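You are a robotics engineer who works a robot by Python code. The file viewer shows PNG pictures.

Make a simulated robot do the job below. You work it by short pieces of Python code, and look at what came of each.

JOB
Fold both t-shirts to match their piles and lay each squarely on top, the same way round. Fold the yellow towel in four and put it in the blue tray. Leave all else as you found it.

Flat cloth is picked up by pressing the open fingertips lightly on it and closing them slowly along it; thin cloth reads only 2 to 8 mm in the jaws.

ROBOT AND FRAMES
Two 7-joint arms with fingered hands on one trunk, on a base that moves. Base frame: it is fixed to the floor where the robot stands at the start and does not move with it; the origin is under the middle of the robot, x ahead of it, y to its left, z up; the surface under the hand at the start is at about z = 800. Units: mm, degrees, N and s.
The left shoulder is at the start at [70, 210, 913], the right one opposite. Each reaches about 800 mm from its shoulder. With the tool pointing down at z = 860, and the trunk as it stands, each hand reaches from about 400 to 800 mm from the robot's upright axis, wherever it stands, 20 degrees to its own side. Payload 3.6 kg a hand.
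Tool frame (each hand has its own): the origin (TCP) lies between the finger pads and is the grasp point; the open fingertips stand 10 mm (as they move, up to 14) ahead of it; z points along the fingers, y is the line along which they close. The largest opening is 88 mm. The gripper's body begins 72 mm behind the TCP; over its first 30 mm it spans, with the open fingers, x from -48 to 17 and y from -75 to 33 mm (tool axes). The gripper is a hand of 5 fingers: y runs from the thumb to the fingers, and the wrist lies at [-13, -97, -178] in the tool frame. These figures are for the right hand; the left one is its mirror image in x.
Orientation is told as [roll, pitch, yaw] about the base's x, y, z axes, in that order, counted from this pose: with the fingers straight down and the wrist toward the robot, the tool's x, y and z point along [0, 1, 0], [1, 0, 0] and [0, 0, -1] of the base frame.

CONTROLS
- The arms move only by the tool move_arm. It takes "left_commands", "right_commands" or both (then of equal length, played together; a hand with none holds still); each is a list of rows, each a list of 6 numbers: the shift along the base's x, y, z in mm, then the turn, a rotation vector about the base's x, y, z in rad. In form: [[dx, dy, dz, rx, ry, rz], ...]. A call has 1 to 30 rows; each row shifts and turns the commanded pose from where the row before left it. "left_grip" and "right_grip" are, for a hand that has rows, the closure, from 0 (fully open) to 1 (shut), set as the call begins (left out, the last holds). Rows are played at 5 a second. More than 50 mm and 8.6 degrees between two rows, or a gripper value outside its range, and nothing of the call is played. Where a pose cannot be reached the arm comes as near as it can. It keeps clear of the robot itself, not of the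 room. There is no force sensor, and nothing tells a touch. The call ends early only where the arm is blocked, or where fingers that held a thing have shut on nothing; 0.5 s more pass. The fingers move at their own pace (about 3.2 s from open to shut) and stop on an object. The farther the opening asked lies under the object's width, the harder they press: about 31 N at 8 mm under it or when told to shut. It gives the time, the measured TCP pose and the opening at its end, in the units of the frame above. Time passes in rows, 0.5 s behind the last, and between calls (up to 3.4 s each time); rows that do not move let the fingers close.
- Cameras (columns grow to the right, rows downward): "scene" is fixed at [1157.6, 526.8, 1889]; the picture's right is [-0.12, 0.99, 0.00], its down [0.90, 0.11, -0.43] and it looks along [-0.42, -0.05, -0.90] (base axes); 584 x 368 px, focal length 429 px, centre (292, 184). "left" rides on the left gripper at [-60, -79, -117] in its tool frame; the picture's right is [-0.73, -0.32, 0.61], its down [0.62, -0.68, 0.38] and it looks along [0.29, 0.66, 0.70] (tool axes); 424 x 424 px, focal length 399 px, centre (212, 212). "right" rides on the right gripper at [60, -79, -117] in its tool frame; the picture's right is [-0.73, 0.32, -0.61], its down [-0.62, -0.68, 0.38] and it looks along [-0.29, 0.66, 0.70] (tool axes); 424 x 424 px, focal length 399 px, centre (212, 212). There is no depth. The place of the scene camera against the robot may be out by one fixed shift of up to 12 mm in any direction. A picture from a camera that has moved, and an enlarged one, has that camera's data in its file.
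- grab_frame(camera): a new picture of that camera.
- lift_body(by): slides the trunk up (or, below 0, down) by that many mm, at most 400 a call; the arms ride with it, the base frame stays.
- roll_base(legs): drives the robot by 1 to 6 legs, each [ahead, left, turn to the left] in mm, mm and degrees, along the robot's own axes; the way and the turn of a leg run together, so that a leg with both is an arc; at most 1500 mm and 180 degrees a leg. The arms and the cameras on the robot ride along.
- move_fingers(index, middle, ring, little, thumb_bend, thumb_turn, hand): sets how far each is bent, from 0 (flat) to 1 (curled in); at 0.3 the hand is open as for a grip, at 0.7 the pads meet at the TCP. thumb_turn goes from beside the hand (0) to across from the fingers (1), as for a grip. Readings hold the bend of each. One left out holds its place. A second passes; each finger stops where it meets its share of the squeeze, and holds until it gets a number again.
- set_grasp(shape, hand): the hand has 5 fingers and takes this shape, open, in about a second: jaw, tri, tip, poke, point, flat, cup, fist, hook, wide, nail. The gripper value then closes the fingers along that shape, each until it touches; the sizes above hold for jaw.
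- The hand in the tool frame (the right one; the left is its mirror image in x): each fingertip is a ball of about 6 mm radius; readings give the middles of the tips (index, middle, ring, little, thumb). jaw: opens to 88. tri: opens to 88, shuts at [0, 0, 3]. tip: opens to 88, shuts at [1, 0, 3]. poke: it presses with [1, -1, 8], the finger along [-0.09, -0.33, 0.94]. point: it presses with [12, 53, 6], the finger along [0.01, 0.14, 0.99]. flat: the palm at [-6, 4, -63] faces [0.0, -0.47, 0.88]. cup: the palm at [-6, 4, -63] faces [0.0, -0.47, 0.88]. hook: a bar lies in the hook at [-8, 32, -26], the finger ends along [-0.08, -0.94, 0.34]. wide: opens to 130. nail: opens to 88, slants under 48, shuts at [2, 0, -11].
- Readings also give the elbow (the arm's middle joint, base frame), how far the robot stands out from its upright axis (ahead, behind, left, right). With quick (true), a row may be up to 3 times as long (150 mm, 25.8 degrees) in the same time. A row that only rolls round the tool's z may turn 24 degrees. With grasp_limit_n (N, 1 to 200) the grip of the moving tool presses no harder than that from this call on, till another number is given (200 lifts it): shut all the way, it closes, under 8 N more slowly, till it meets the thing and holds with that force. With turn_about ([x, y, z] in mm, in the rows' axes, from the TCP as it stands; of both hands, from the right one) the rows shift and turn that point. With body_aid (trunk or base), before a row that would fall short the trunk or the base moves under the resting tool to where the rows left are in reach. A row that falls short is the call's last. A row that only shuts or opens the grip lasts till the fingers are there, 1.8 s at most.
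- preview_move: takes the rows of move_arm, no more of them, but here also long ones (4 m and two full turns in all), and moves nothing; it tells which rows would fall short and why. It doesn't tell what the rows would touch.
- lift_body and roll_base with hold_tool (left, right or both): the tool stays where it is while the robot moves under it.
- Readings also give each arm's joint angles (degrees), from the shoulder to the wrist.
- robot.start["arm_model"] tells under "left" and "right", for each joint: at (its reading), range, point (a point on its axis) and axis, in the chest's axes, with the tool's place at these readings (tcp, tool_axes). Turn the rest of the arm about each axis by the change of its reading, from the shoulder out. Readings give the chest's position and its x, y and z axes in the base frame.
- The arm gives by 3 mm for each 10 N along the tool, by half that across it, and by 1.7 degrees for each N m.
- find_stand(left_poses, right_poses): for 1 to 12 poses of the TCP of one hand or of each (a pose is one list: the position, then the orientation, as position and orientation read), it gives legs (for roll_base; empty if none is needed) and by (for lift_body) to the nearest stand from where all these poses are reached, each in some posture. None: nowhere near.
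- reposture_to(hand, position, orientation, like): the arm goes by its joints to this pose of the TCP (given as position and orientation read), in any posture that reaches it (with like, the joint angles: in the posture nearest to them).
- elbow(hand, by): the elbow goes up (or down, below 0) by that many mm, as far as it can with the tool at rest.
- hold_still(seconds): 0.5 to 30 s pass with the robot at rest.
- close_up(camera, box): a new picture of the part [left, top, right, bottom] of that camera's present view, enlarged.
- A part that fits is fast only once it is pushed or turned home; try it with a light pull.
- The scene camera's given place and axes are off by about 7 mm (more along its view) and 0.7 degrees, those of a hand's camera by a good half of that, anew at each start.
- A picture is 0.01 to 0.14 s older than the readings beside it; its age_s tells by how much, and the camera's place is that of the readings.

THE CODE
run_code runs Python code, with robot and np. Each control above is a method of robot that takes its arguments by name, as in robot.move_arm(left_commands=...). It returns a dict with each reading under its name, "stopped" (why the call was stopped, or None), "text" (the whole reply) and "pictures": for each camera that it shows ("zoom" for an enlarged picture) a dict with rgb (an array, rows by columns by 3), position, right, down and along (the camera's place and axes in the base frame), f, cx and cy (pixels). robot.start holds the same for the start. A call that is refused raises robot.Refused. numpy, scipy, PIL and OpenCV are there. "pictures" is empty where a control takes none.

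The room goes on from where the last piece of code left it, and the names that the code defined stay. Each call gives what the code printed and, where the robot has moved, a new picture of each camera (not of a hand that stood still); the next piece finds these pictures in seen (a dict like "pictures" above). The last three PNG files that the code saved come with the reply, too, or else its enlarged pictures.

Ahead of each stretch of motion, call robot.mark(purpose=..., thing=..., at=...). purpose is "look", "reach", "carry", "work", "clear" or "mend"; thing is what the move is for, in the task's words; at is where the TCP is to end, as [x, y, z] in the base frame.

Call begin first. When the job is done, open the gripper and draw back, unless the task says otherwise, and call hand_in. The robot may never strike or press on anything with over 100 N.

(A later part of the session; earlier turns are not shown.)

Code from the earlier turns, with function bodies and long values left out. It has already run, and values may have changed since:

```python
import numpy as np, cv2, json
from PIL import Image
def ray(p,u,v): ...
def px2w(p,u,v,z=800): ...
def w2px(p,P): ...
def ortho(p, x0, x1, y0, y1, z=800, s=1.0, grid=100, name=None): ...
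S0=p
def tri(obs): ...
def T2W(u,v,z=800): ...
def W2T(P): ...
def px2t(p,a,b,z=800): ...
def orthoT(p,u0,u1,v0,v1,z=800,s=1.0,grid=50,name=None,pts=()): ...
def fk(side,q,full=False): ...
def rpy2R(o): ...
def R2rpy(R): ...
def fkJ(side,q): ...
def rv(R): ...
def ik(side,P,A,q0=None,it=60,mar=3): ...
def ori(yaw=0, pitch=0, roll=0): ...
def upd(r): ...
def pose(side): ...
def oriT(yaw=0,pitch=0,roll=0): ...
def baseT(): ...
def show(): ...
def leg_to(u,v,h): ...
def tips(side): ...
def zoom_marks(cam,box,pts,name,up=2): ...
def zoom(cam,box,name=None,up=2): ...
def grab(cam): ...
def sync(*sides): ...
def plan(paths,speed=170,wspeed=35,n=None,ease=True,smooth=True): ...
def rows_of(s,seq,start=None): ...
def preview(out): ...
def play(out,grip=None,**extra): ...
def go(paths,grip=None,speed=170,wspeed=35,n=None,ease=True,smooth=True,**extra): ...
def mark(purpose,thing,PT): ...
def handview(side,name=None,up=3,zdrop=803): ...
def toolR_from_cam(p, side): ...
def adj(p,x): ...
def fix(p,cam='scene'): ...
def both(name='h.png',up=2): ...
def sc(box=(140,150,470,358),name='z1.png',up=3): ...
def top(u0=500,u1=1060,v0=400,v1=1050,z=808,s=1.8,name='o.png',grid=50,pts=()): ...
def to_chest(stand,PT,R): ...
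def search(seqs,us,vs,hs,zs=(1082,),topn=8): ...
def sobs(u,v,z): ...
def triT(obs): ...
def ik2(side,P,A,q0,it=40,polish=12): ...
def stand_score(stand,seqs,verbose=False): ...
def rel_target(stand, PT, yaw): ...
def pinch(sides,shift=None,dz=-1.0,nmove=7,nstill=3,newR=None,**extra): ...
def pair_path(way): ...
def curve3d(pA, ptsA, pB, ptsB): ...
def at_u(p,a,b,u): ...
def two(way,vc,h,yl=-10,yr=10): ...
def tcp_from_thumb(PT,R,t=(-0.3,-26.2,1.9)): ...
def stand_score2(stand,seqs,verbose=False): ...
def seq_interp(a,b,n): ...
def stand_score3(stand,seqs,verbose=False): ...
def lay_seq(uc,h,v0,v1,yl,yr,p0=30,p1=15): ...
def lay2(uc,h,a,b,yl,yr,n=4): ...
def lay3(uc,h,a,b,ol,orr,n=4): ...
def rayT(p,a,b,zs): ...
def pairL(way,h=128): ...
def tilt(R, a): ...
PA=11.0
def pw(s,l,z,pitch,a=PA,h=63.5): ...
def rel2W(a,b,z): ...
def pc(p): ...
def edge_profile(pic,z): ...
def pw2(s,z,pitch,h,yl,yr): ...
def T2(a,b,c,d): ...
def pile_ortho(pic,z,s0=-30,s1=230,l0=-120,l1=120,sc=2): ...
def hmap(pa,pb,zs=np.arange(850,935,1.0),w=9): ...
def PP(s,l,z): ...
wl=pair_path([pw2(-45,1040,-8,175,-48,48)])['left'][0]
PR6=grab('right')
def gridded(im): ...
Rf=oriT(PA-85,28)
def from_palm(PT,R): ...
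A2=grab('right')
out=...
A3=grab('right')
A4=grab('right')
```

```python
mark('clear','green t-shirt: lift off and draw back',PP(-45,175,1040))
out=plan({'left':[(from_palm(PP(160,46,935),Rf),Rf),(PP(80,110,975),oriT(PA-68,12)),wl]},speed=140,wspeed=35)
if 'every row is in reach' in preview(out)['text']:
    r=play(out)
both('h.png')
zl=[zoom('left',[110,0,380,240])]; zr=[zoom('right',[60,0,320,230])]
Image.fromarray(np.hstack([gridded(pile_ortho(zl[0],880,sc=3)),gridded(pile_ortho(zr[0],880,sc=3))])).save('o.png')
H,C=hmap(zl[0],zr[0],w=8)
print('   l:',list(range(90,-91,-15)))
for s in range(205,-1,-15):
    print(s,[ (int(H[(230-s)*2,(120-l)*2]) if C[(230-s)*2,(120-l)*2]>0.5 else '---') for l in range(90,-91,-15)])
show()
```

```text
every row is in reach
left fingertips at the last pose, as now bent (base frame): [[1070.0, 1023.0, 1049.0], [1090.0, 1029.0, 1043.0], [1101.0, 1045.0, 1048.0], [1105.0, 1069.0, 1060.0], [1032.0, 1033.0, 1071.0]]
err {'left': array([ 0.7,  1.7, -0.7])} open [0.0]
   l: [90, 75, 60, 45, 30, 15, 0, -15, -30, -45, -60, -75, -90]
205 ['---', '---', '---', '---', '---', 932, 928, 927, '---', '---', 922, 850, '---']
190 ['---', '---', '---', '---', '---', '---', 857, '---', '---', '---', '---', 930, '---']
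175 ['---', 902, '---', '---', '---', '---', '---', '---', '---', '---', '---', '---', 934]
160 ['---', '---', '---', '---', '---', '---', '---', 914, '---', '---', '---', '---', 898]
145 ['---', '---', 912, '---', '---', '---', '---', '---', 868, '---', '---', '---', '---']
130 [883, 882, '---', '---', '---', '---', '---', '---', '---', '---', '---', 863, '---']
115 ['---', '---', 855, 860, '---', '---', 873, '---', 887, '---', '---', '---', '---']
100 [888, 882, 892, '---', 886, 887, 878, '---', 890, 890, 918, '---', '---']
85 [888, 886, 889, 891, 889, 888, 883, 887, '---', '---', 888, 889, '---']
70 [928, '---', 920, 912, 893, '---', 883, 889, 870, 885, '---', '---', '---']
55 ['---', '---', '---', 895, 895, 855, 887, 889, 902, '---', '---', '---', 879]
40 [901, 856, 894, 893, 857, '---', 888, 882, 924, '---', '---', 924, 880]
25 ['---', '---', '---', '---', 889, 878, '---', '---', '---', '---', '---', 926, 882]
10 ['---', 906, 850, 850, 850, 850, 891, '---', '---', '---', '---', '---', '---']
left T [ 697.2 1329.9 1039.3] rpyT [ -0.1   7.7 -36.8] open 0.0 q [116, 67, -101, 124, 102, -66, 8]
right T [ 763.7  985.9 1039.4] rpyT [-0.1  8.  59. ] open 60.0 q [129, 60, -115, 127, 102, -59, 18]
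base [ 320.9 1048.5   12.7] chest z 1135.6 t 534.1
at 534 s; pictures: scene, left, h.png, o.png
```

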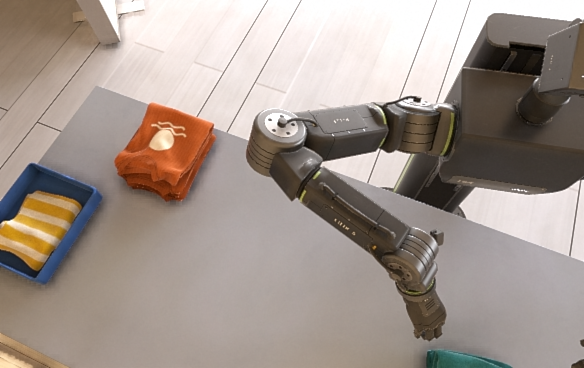

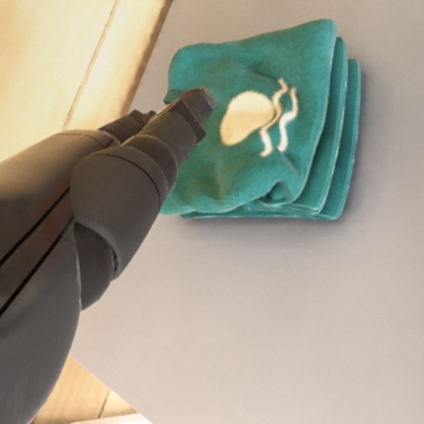

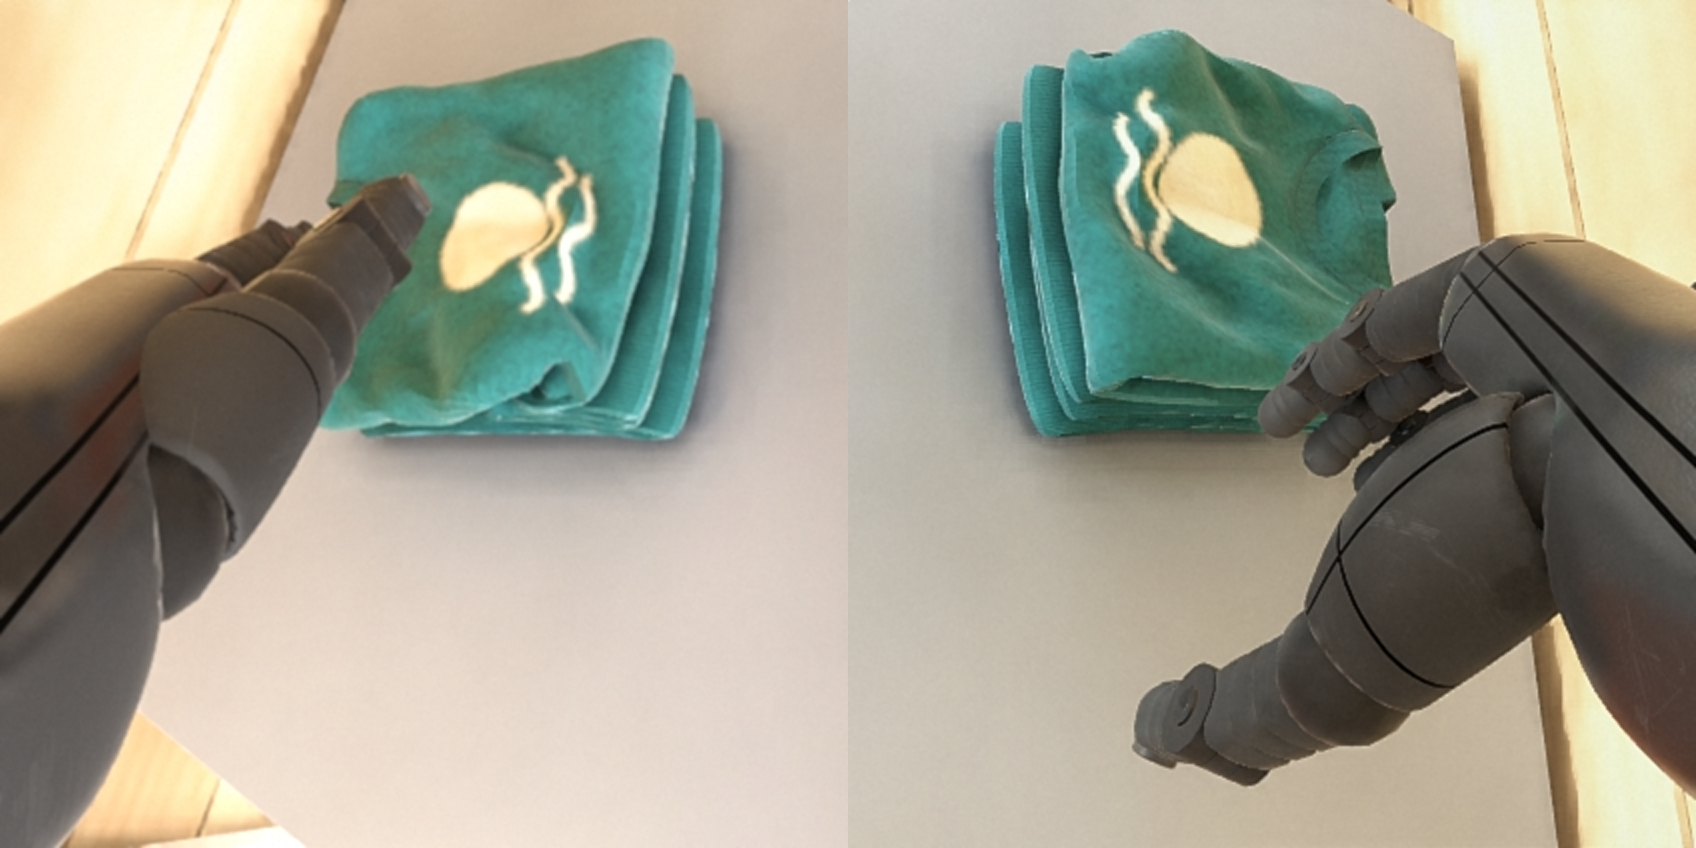

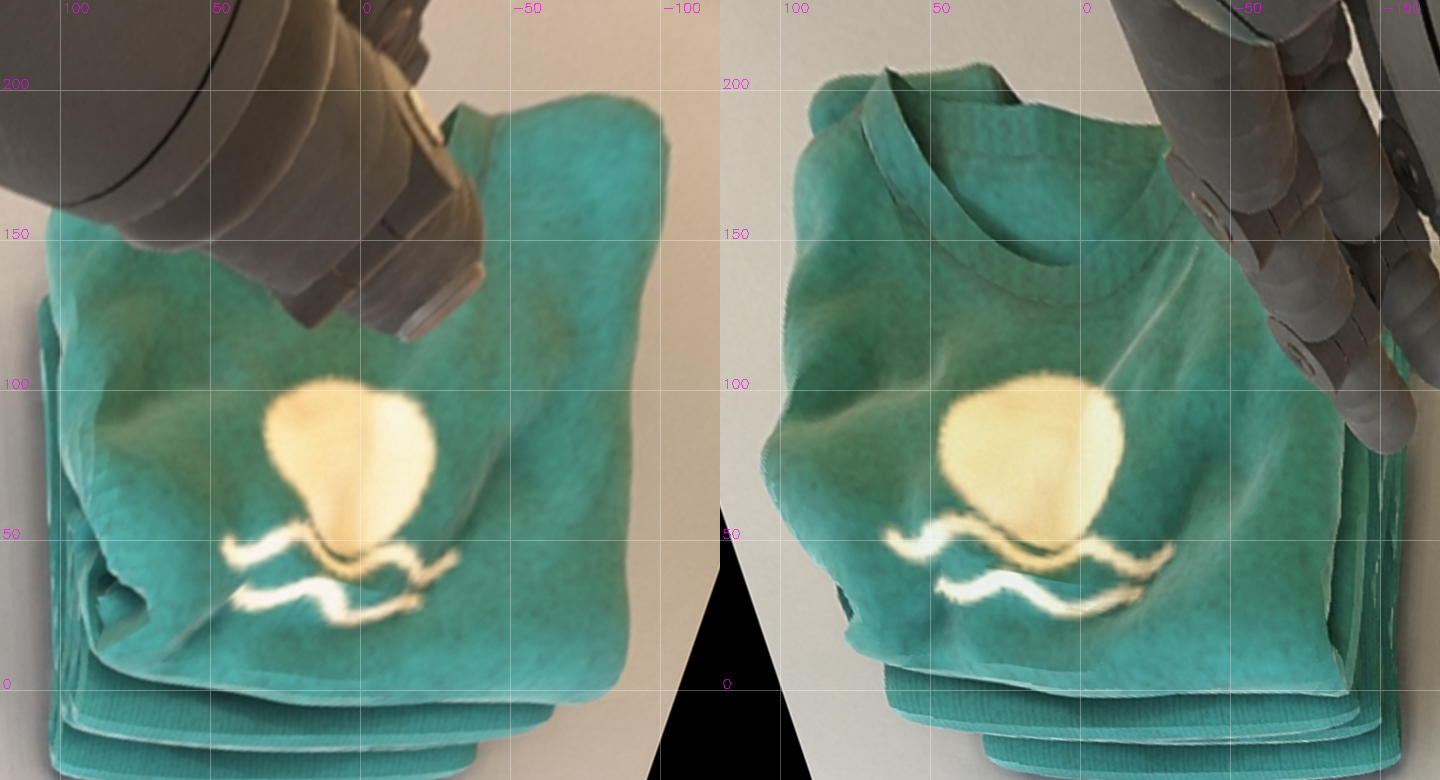

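```python
mark('clear','hands open and clear',tuple(W2T(pose('left')[0])))
r=upd(robot.set_grasp(shape='jaw',hand='left')); sync()
show()
s0=robot.start['pictures']['scene']['rgb']; s1=robot.grab_frame(camera='scene')['pictures']['scene']['rgb']
Image.fromarray(np.vstack([cv2.resize(s,None,fx=2,fy=2,interpolation=cv2.INTER_CUBIC) for s in(s0,s1)])).save('cmp.png')
both('h.png')
```

```text
left T [ 697.4 1329.9 1039.3] rpyT [ -0.1   7.8 -37. ] open 84.0 q [116, 67, -101, 123, 102, -66, 7]
right T [ 763.7  985.9 1039.4] rpyT [-0.1  8.  59. ] open 60.0 q [129, 60, -115, 127, 102, -59, 18]
base [ 320.9 1048.5   12.7] chest z 1135.6 t 535.0
at 535 s; pictures: scene, left, cmp.png, h.png
```

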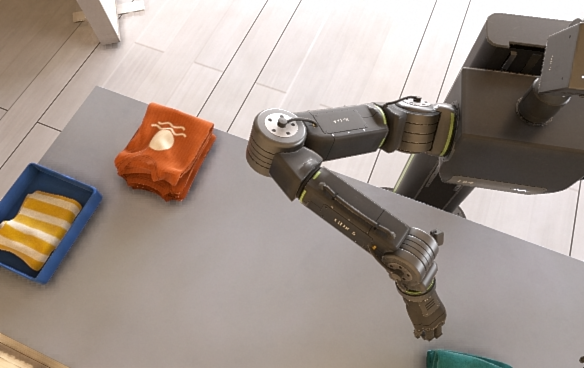

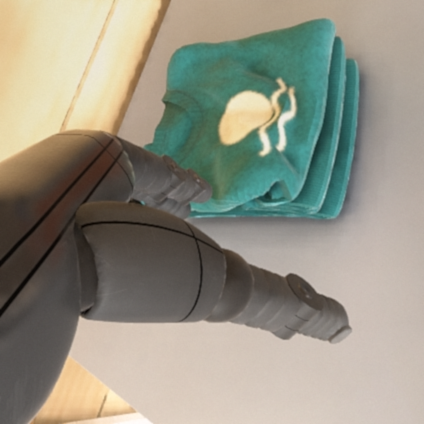

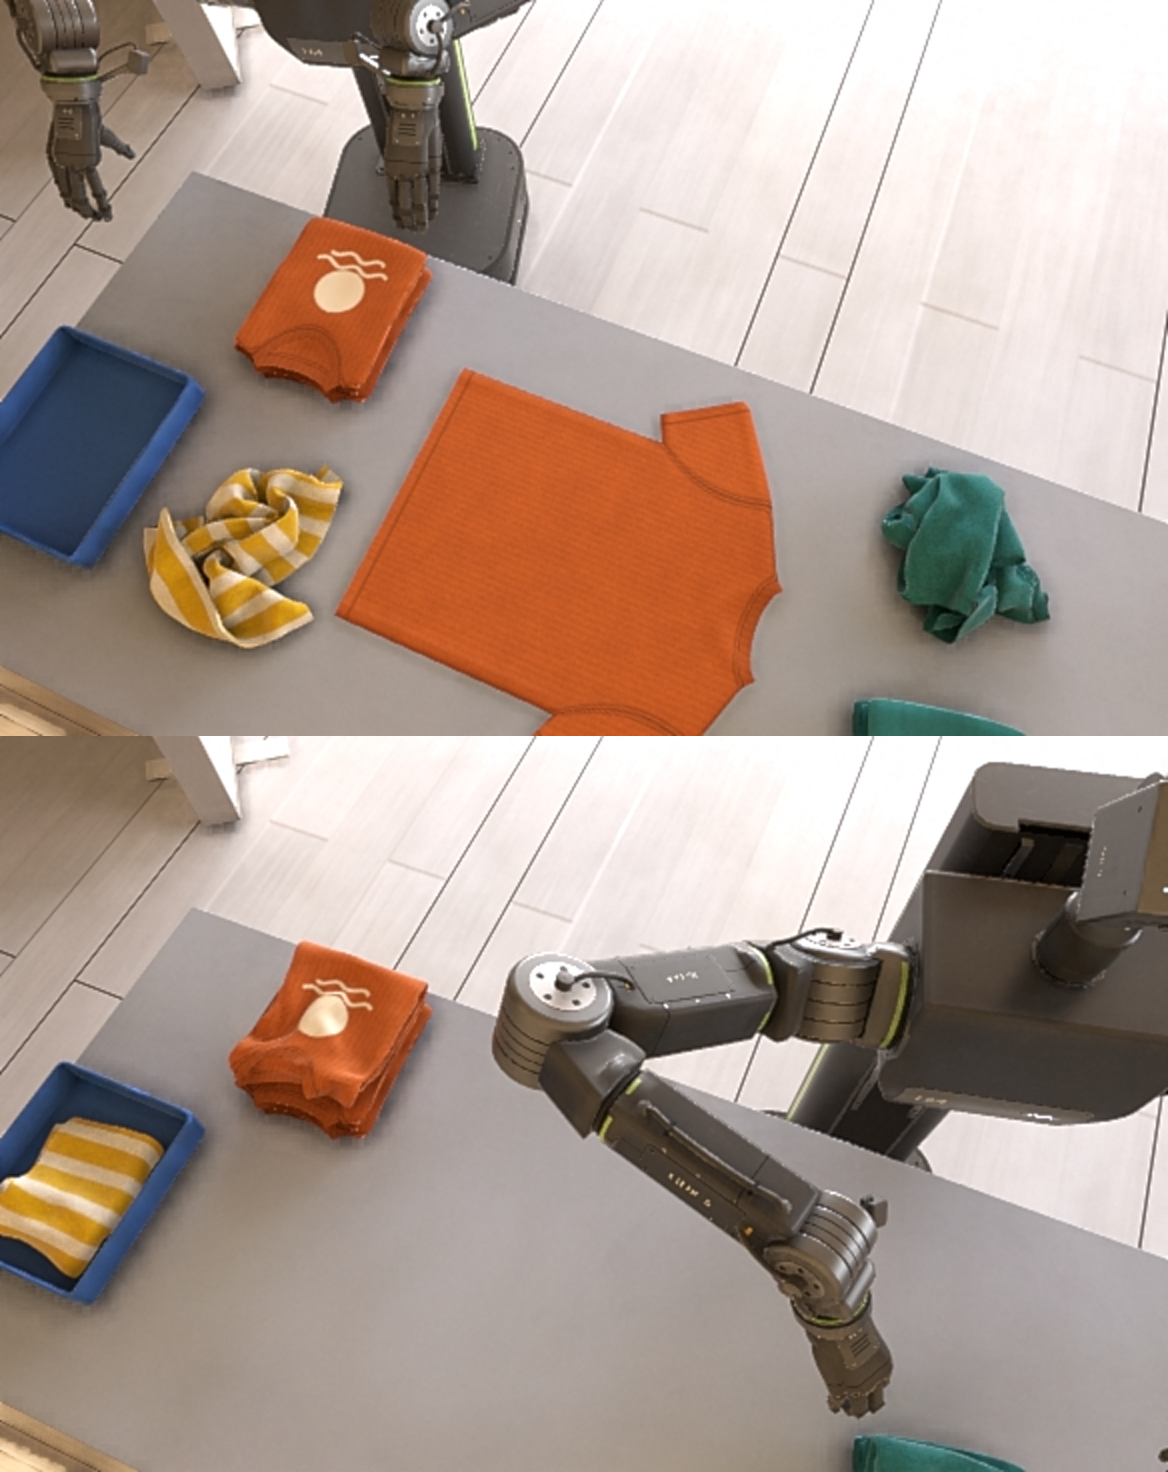

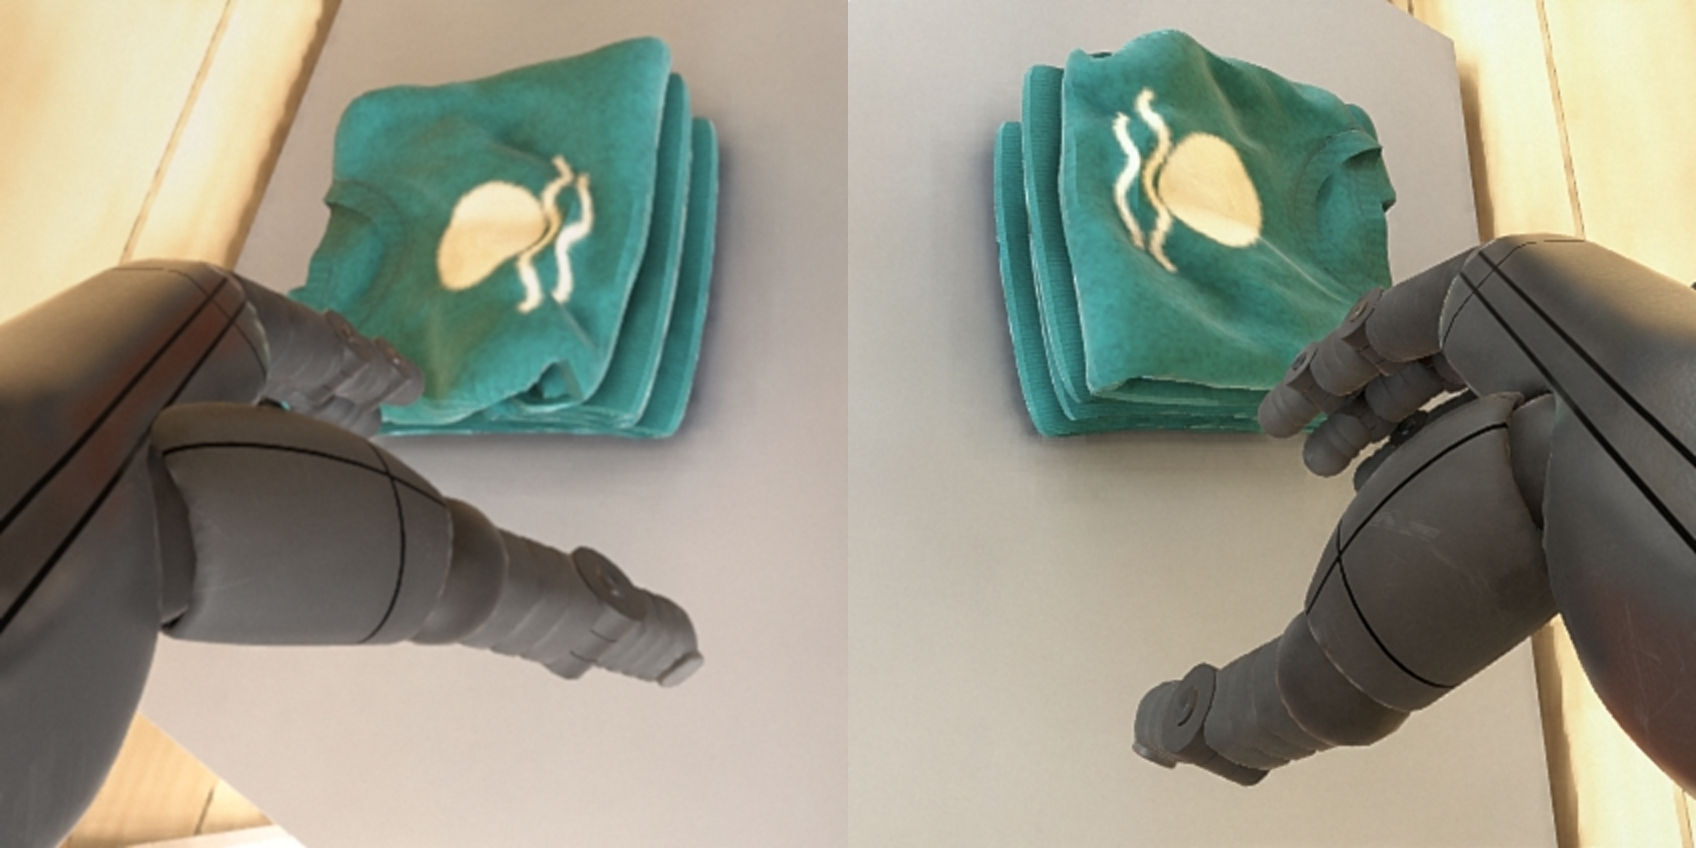

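```python
S=fix(S0)
zo=zoom('scene',[100,90,230,210])
a=orthoT([S],420,740,130,430,z=862,s=2.2,grid=50); b=orthoT([zo],420,740,130,430,z=892,s=2.2,grid=50)
Image.fromarray(np.hstack([a,b])).save('o.png')
```

```text
at 535 s; pictures: o.png
```

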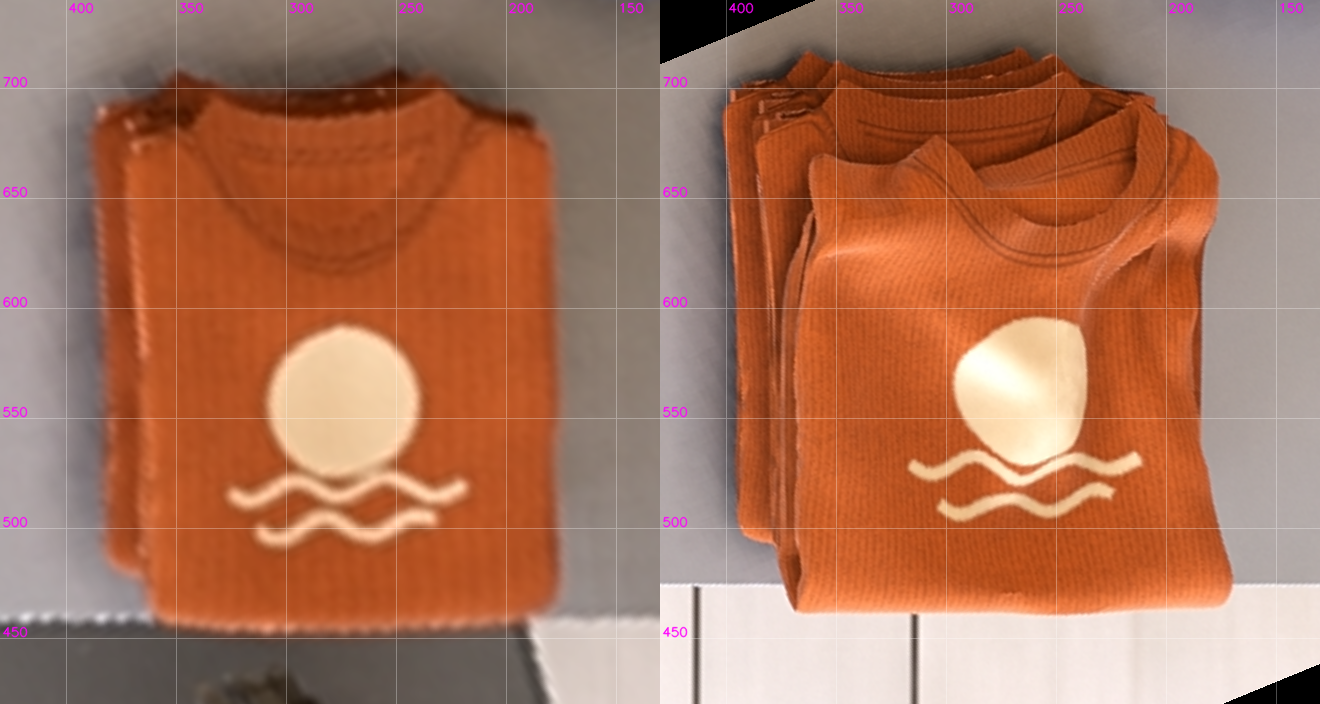

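Request:
hand_in()

```text
Handed in.
```

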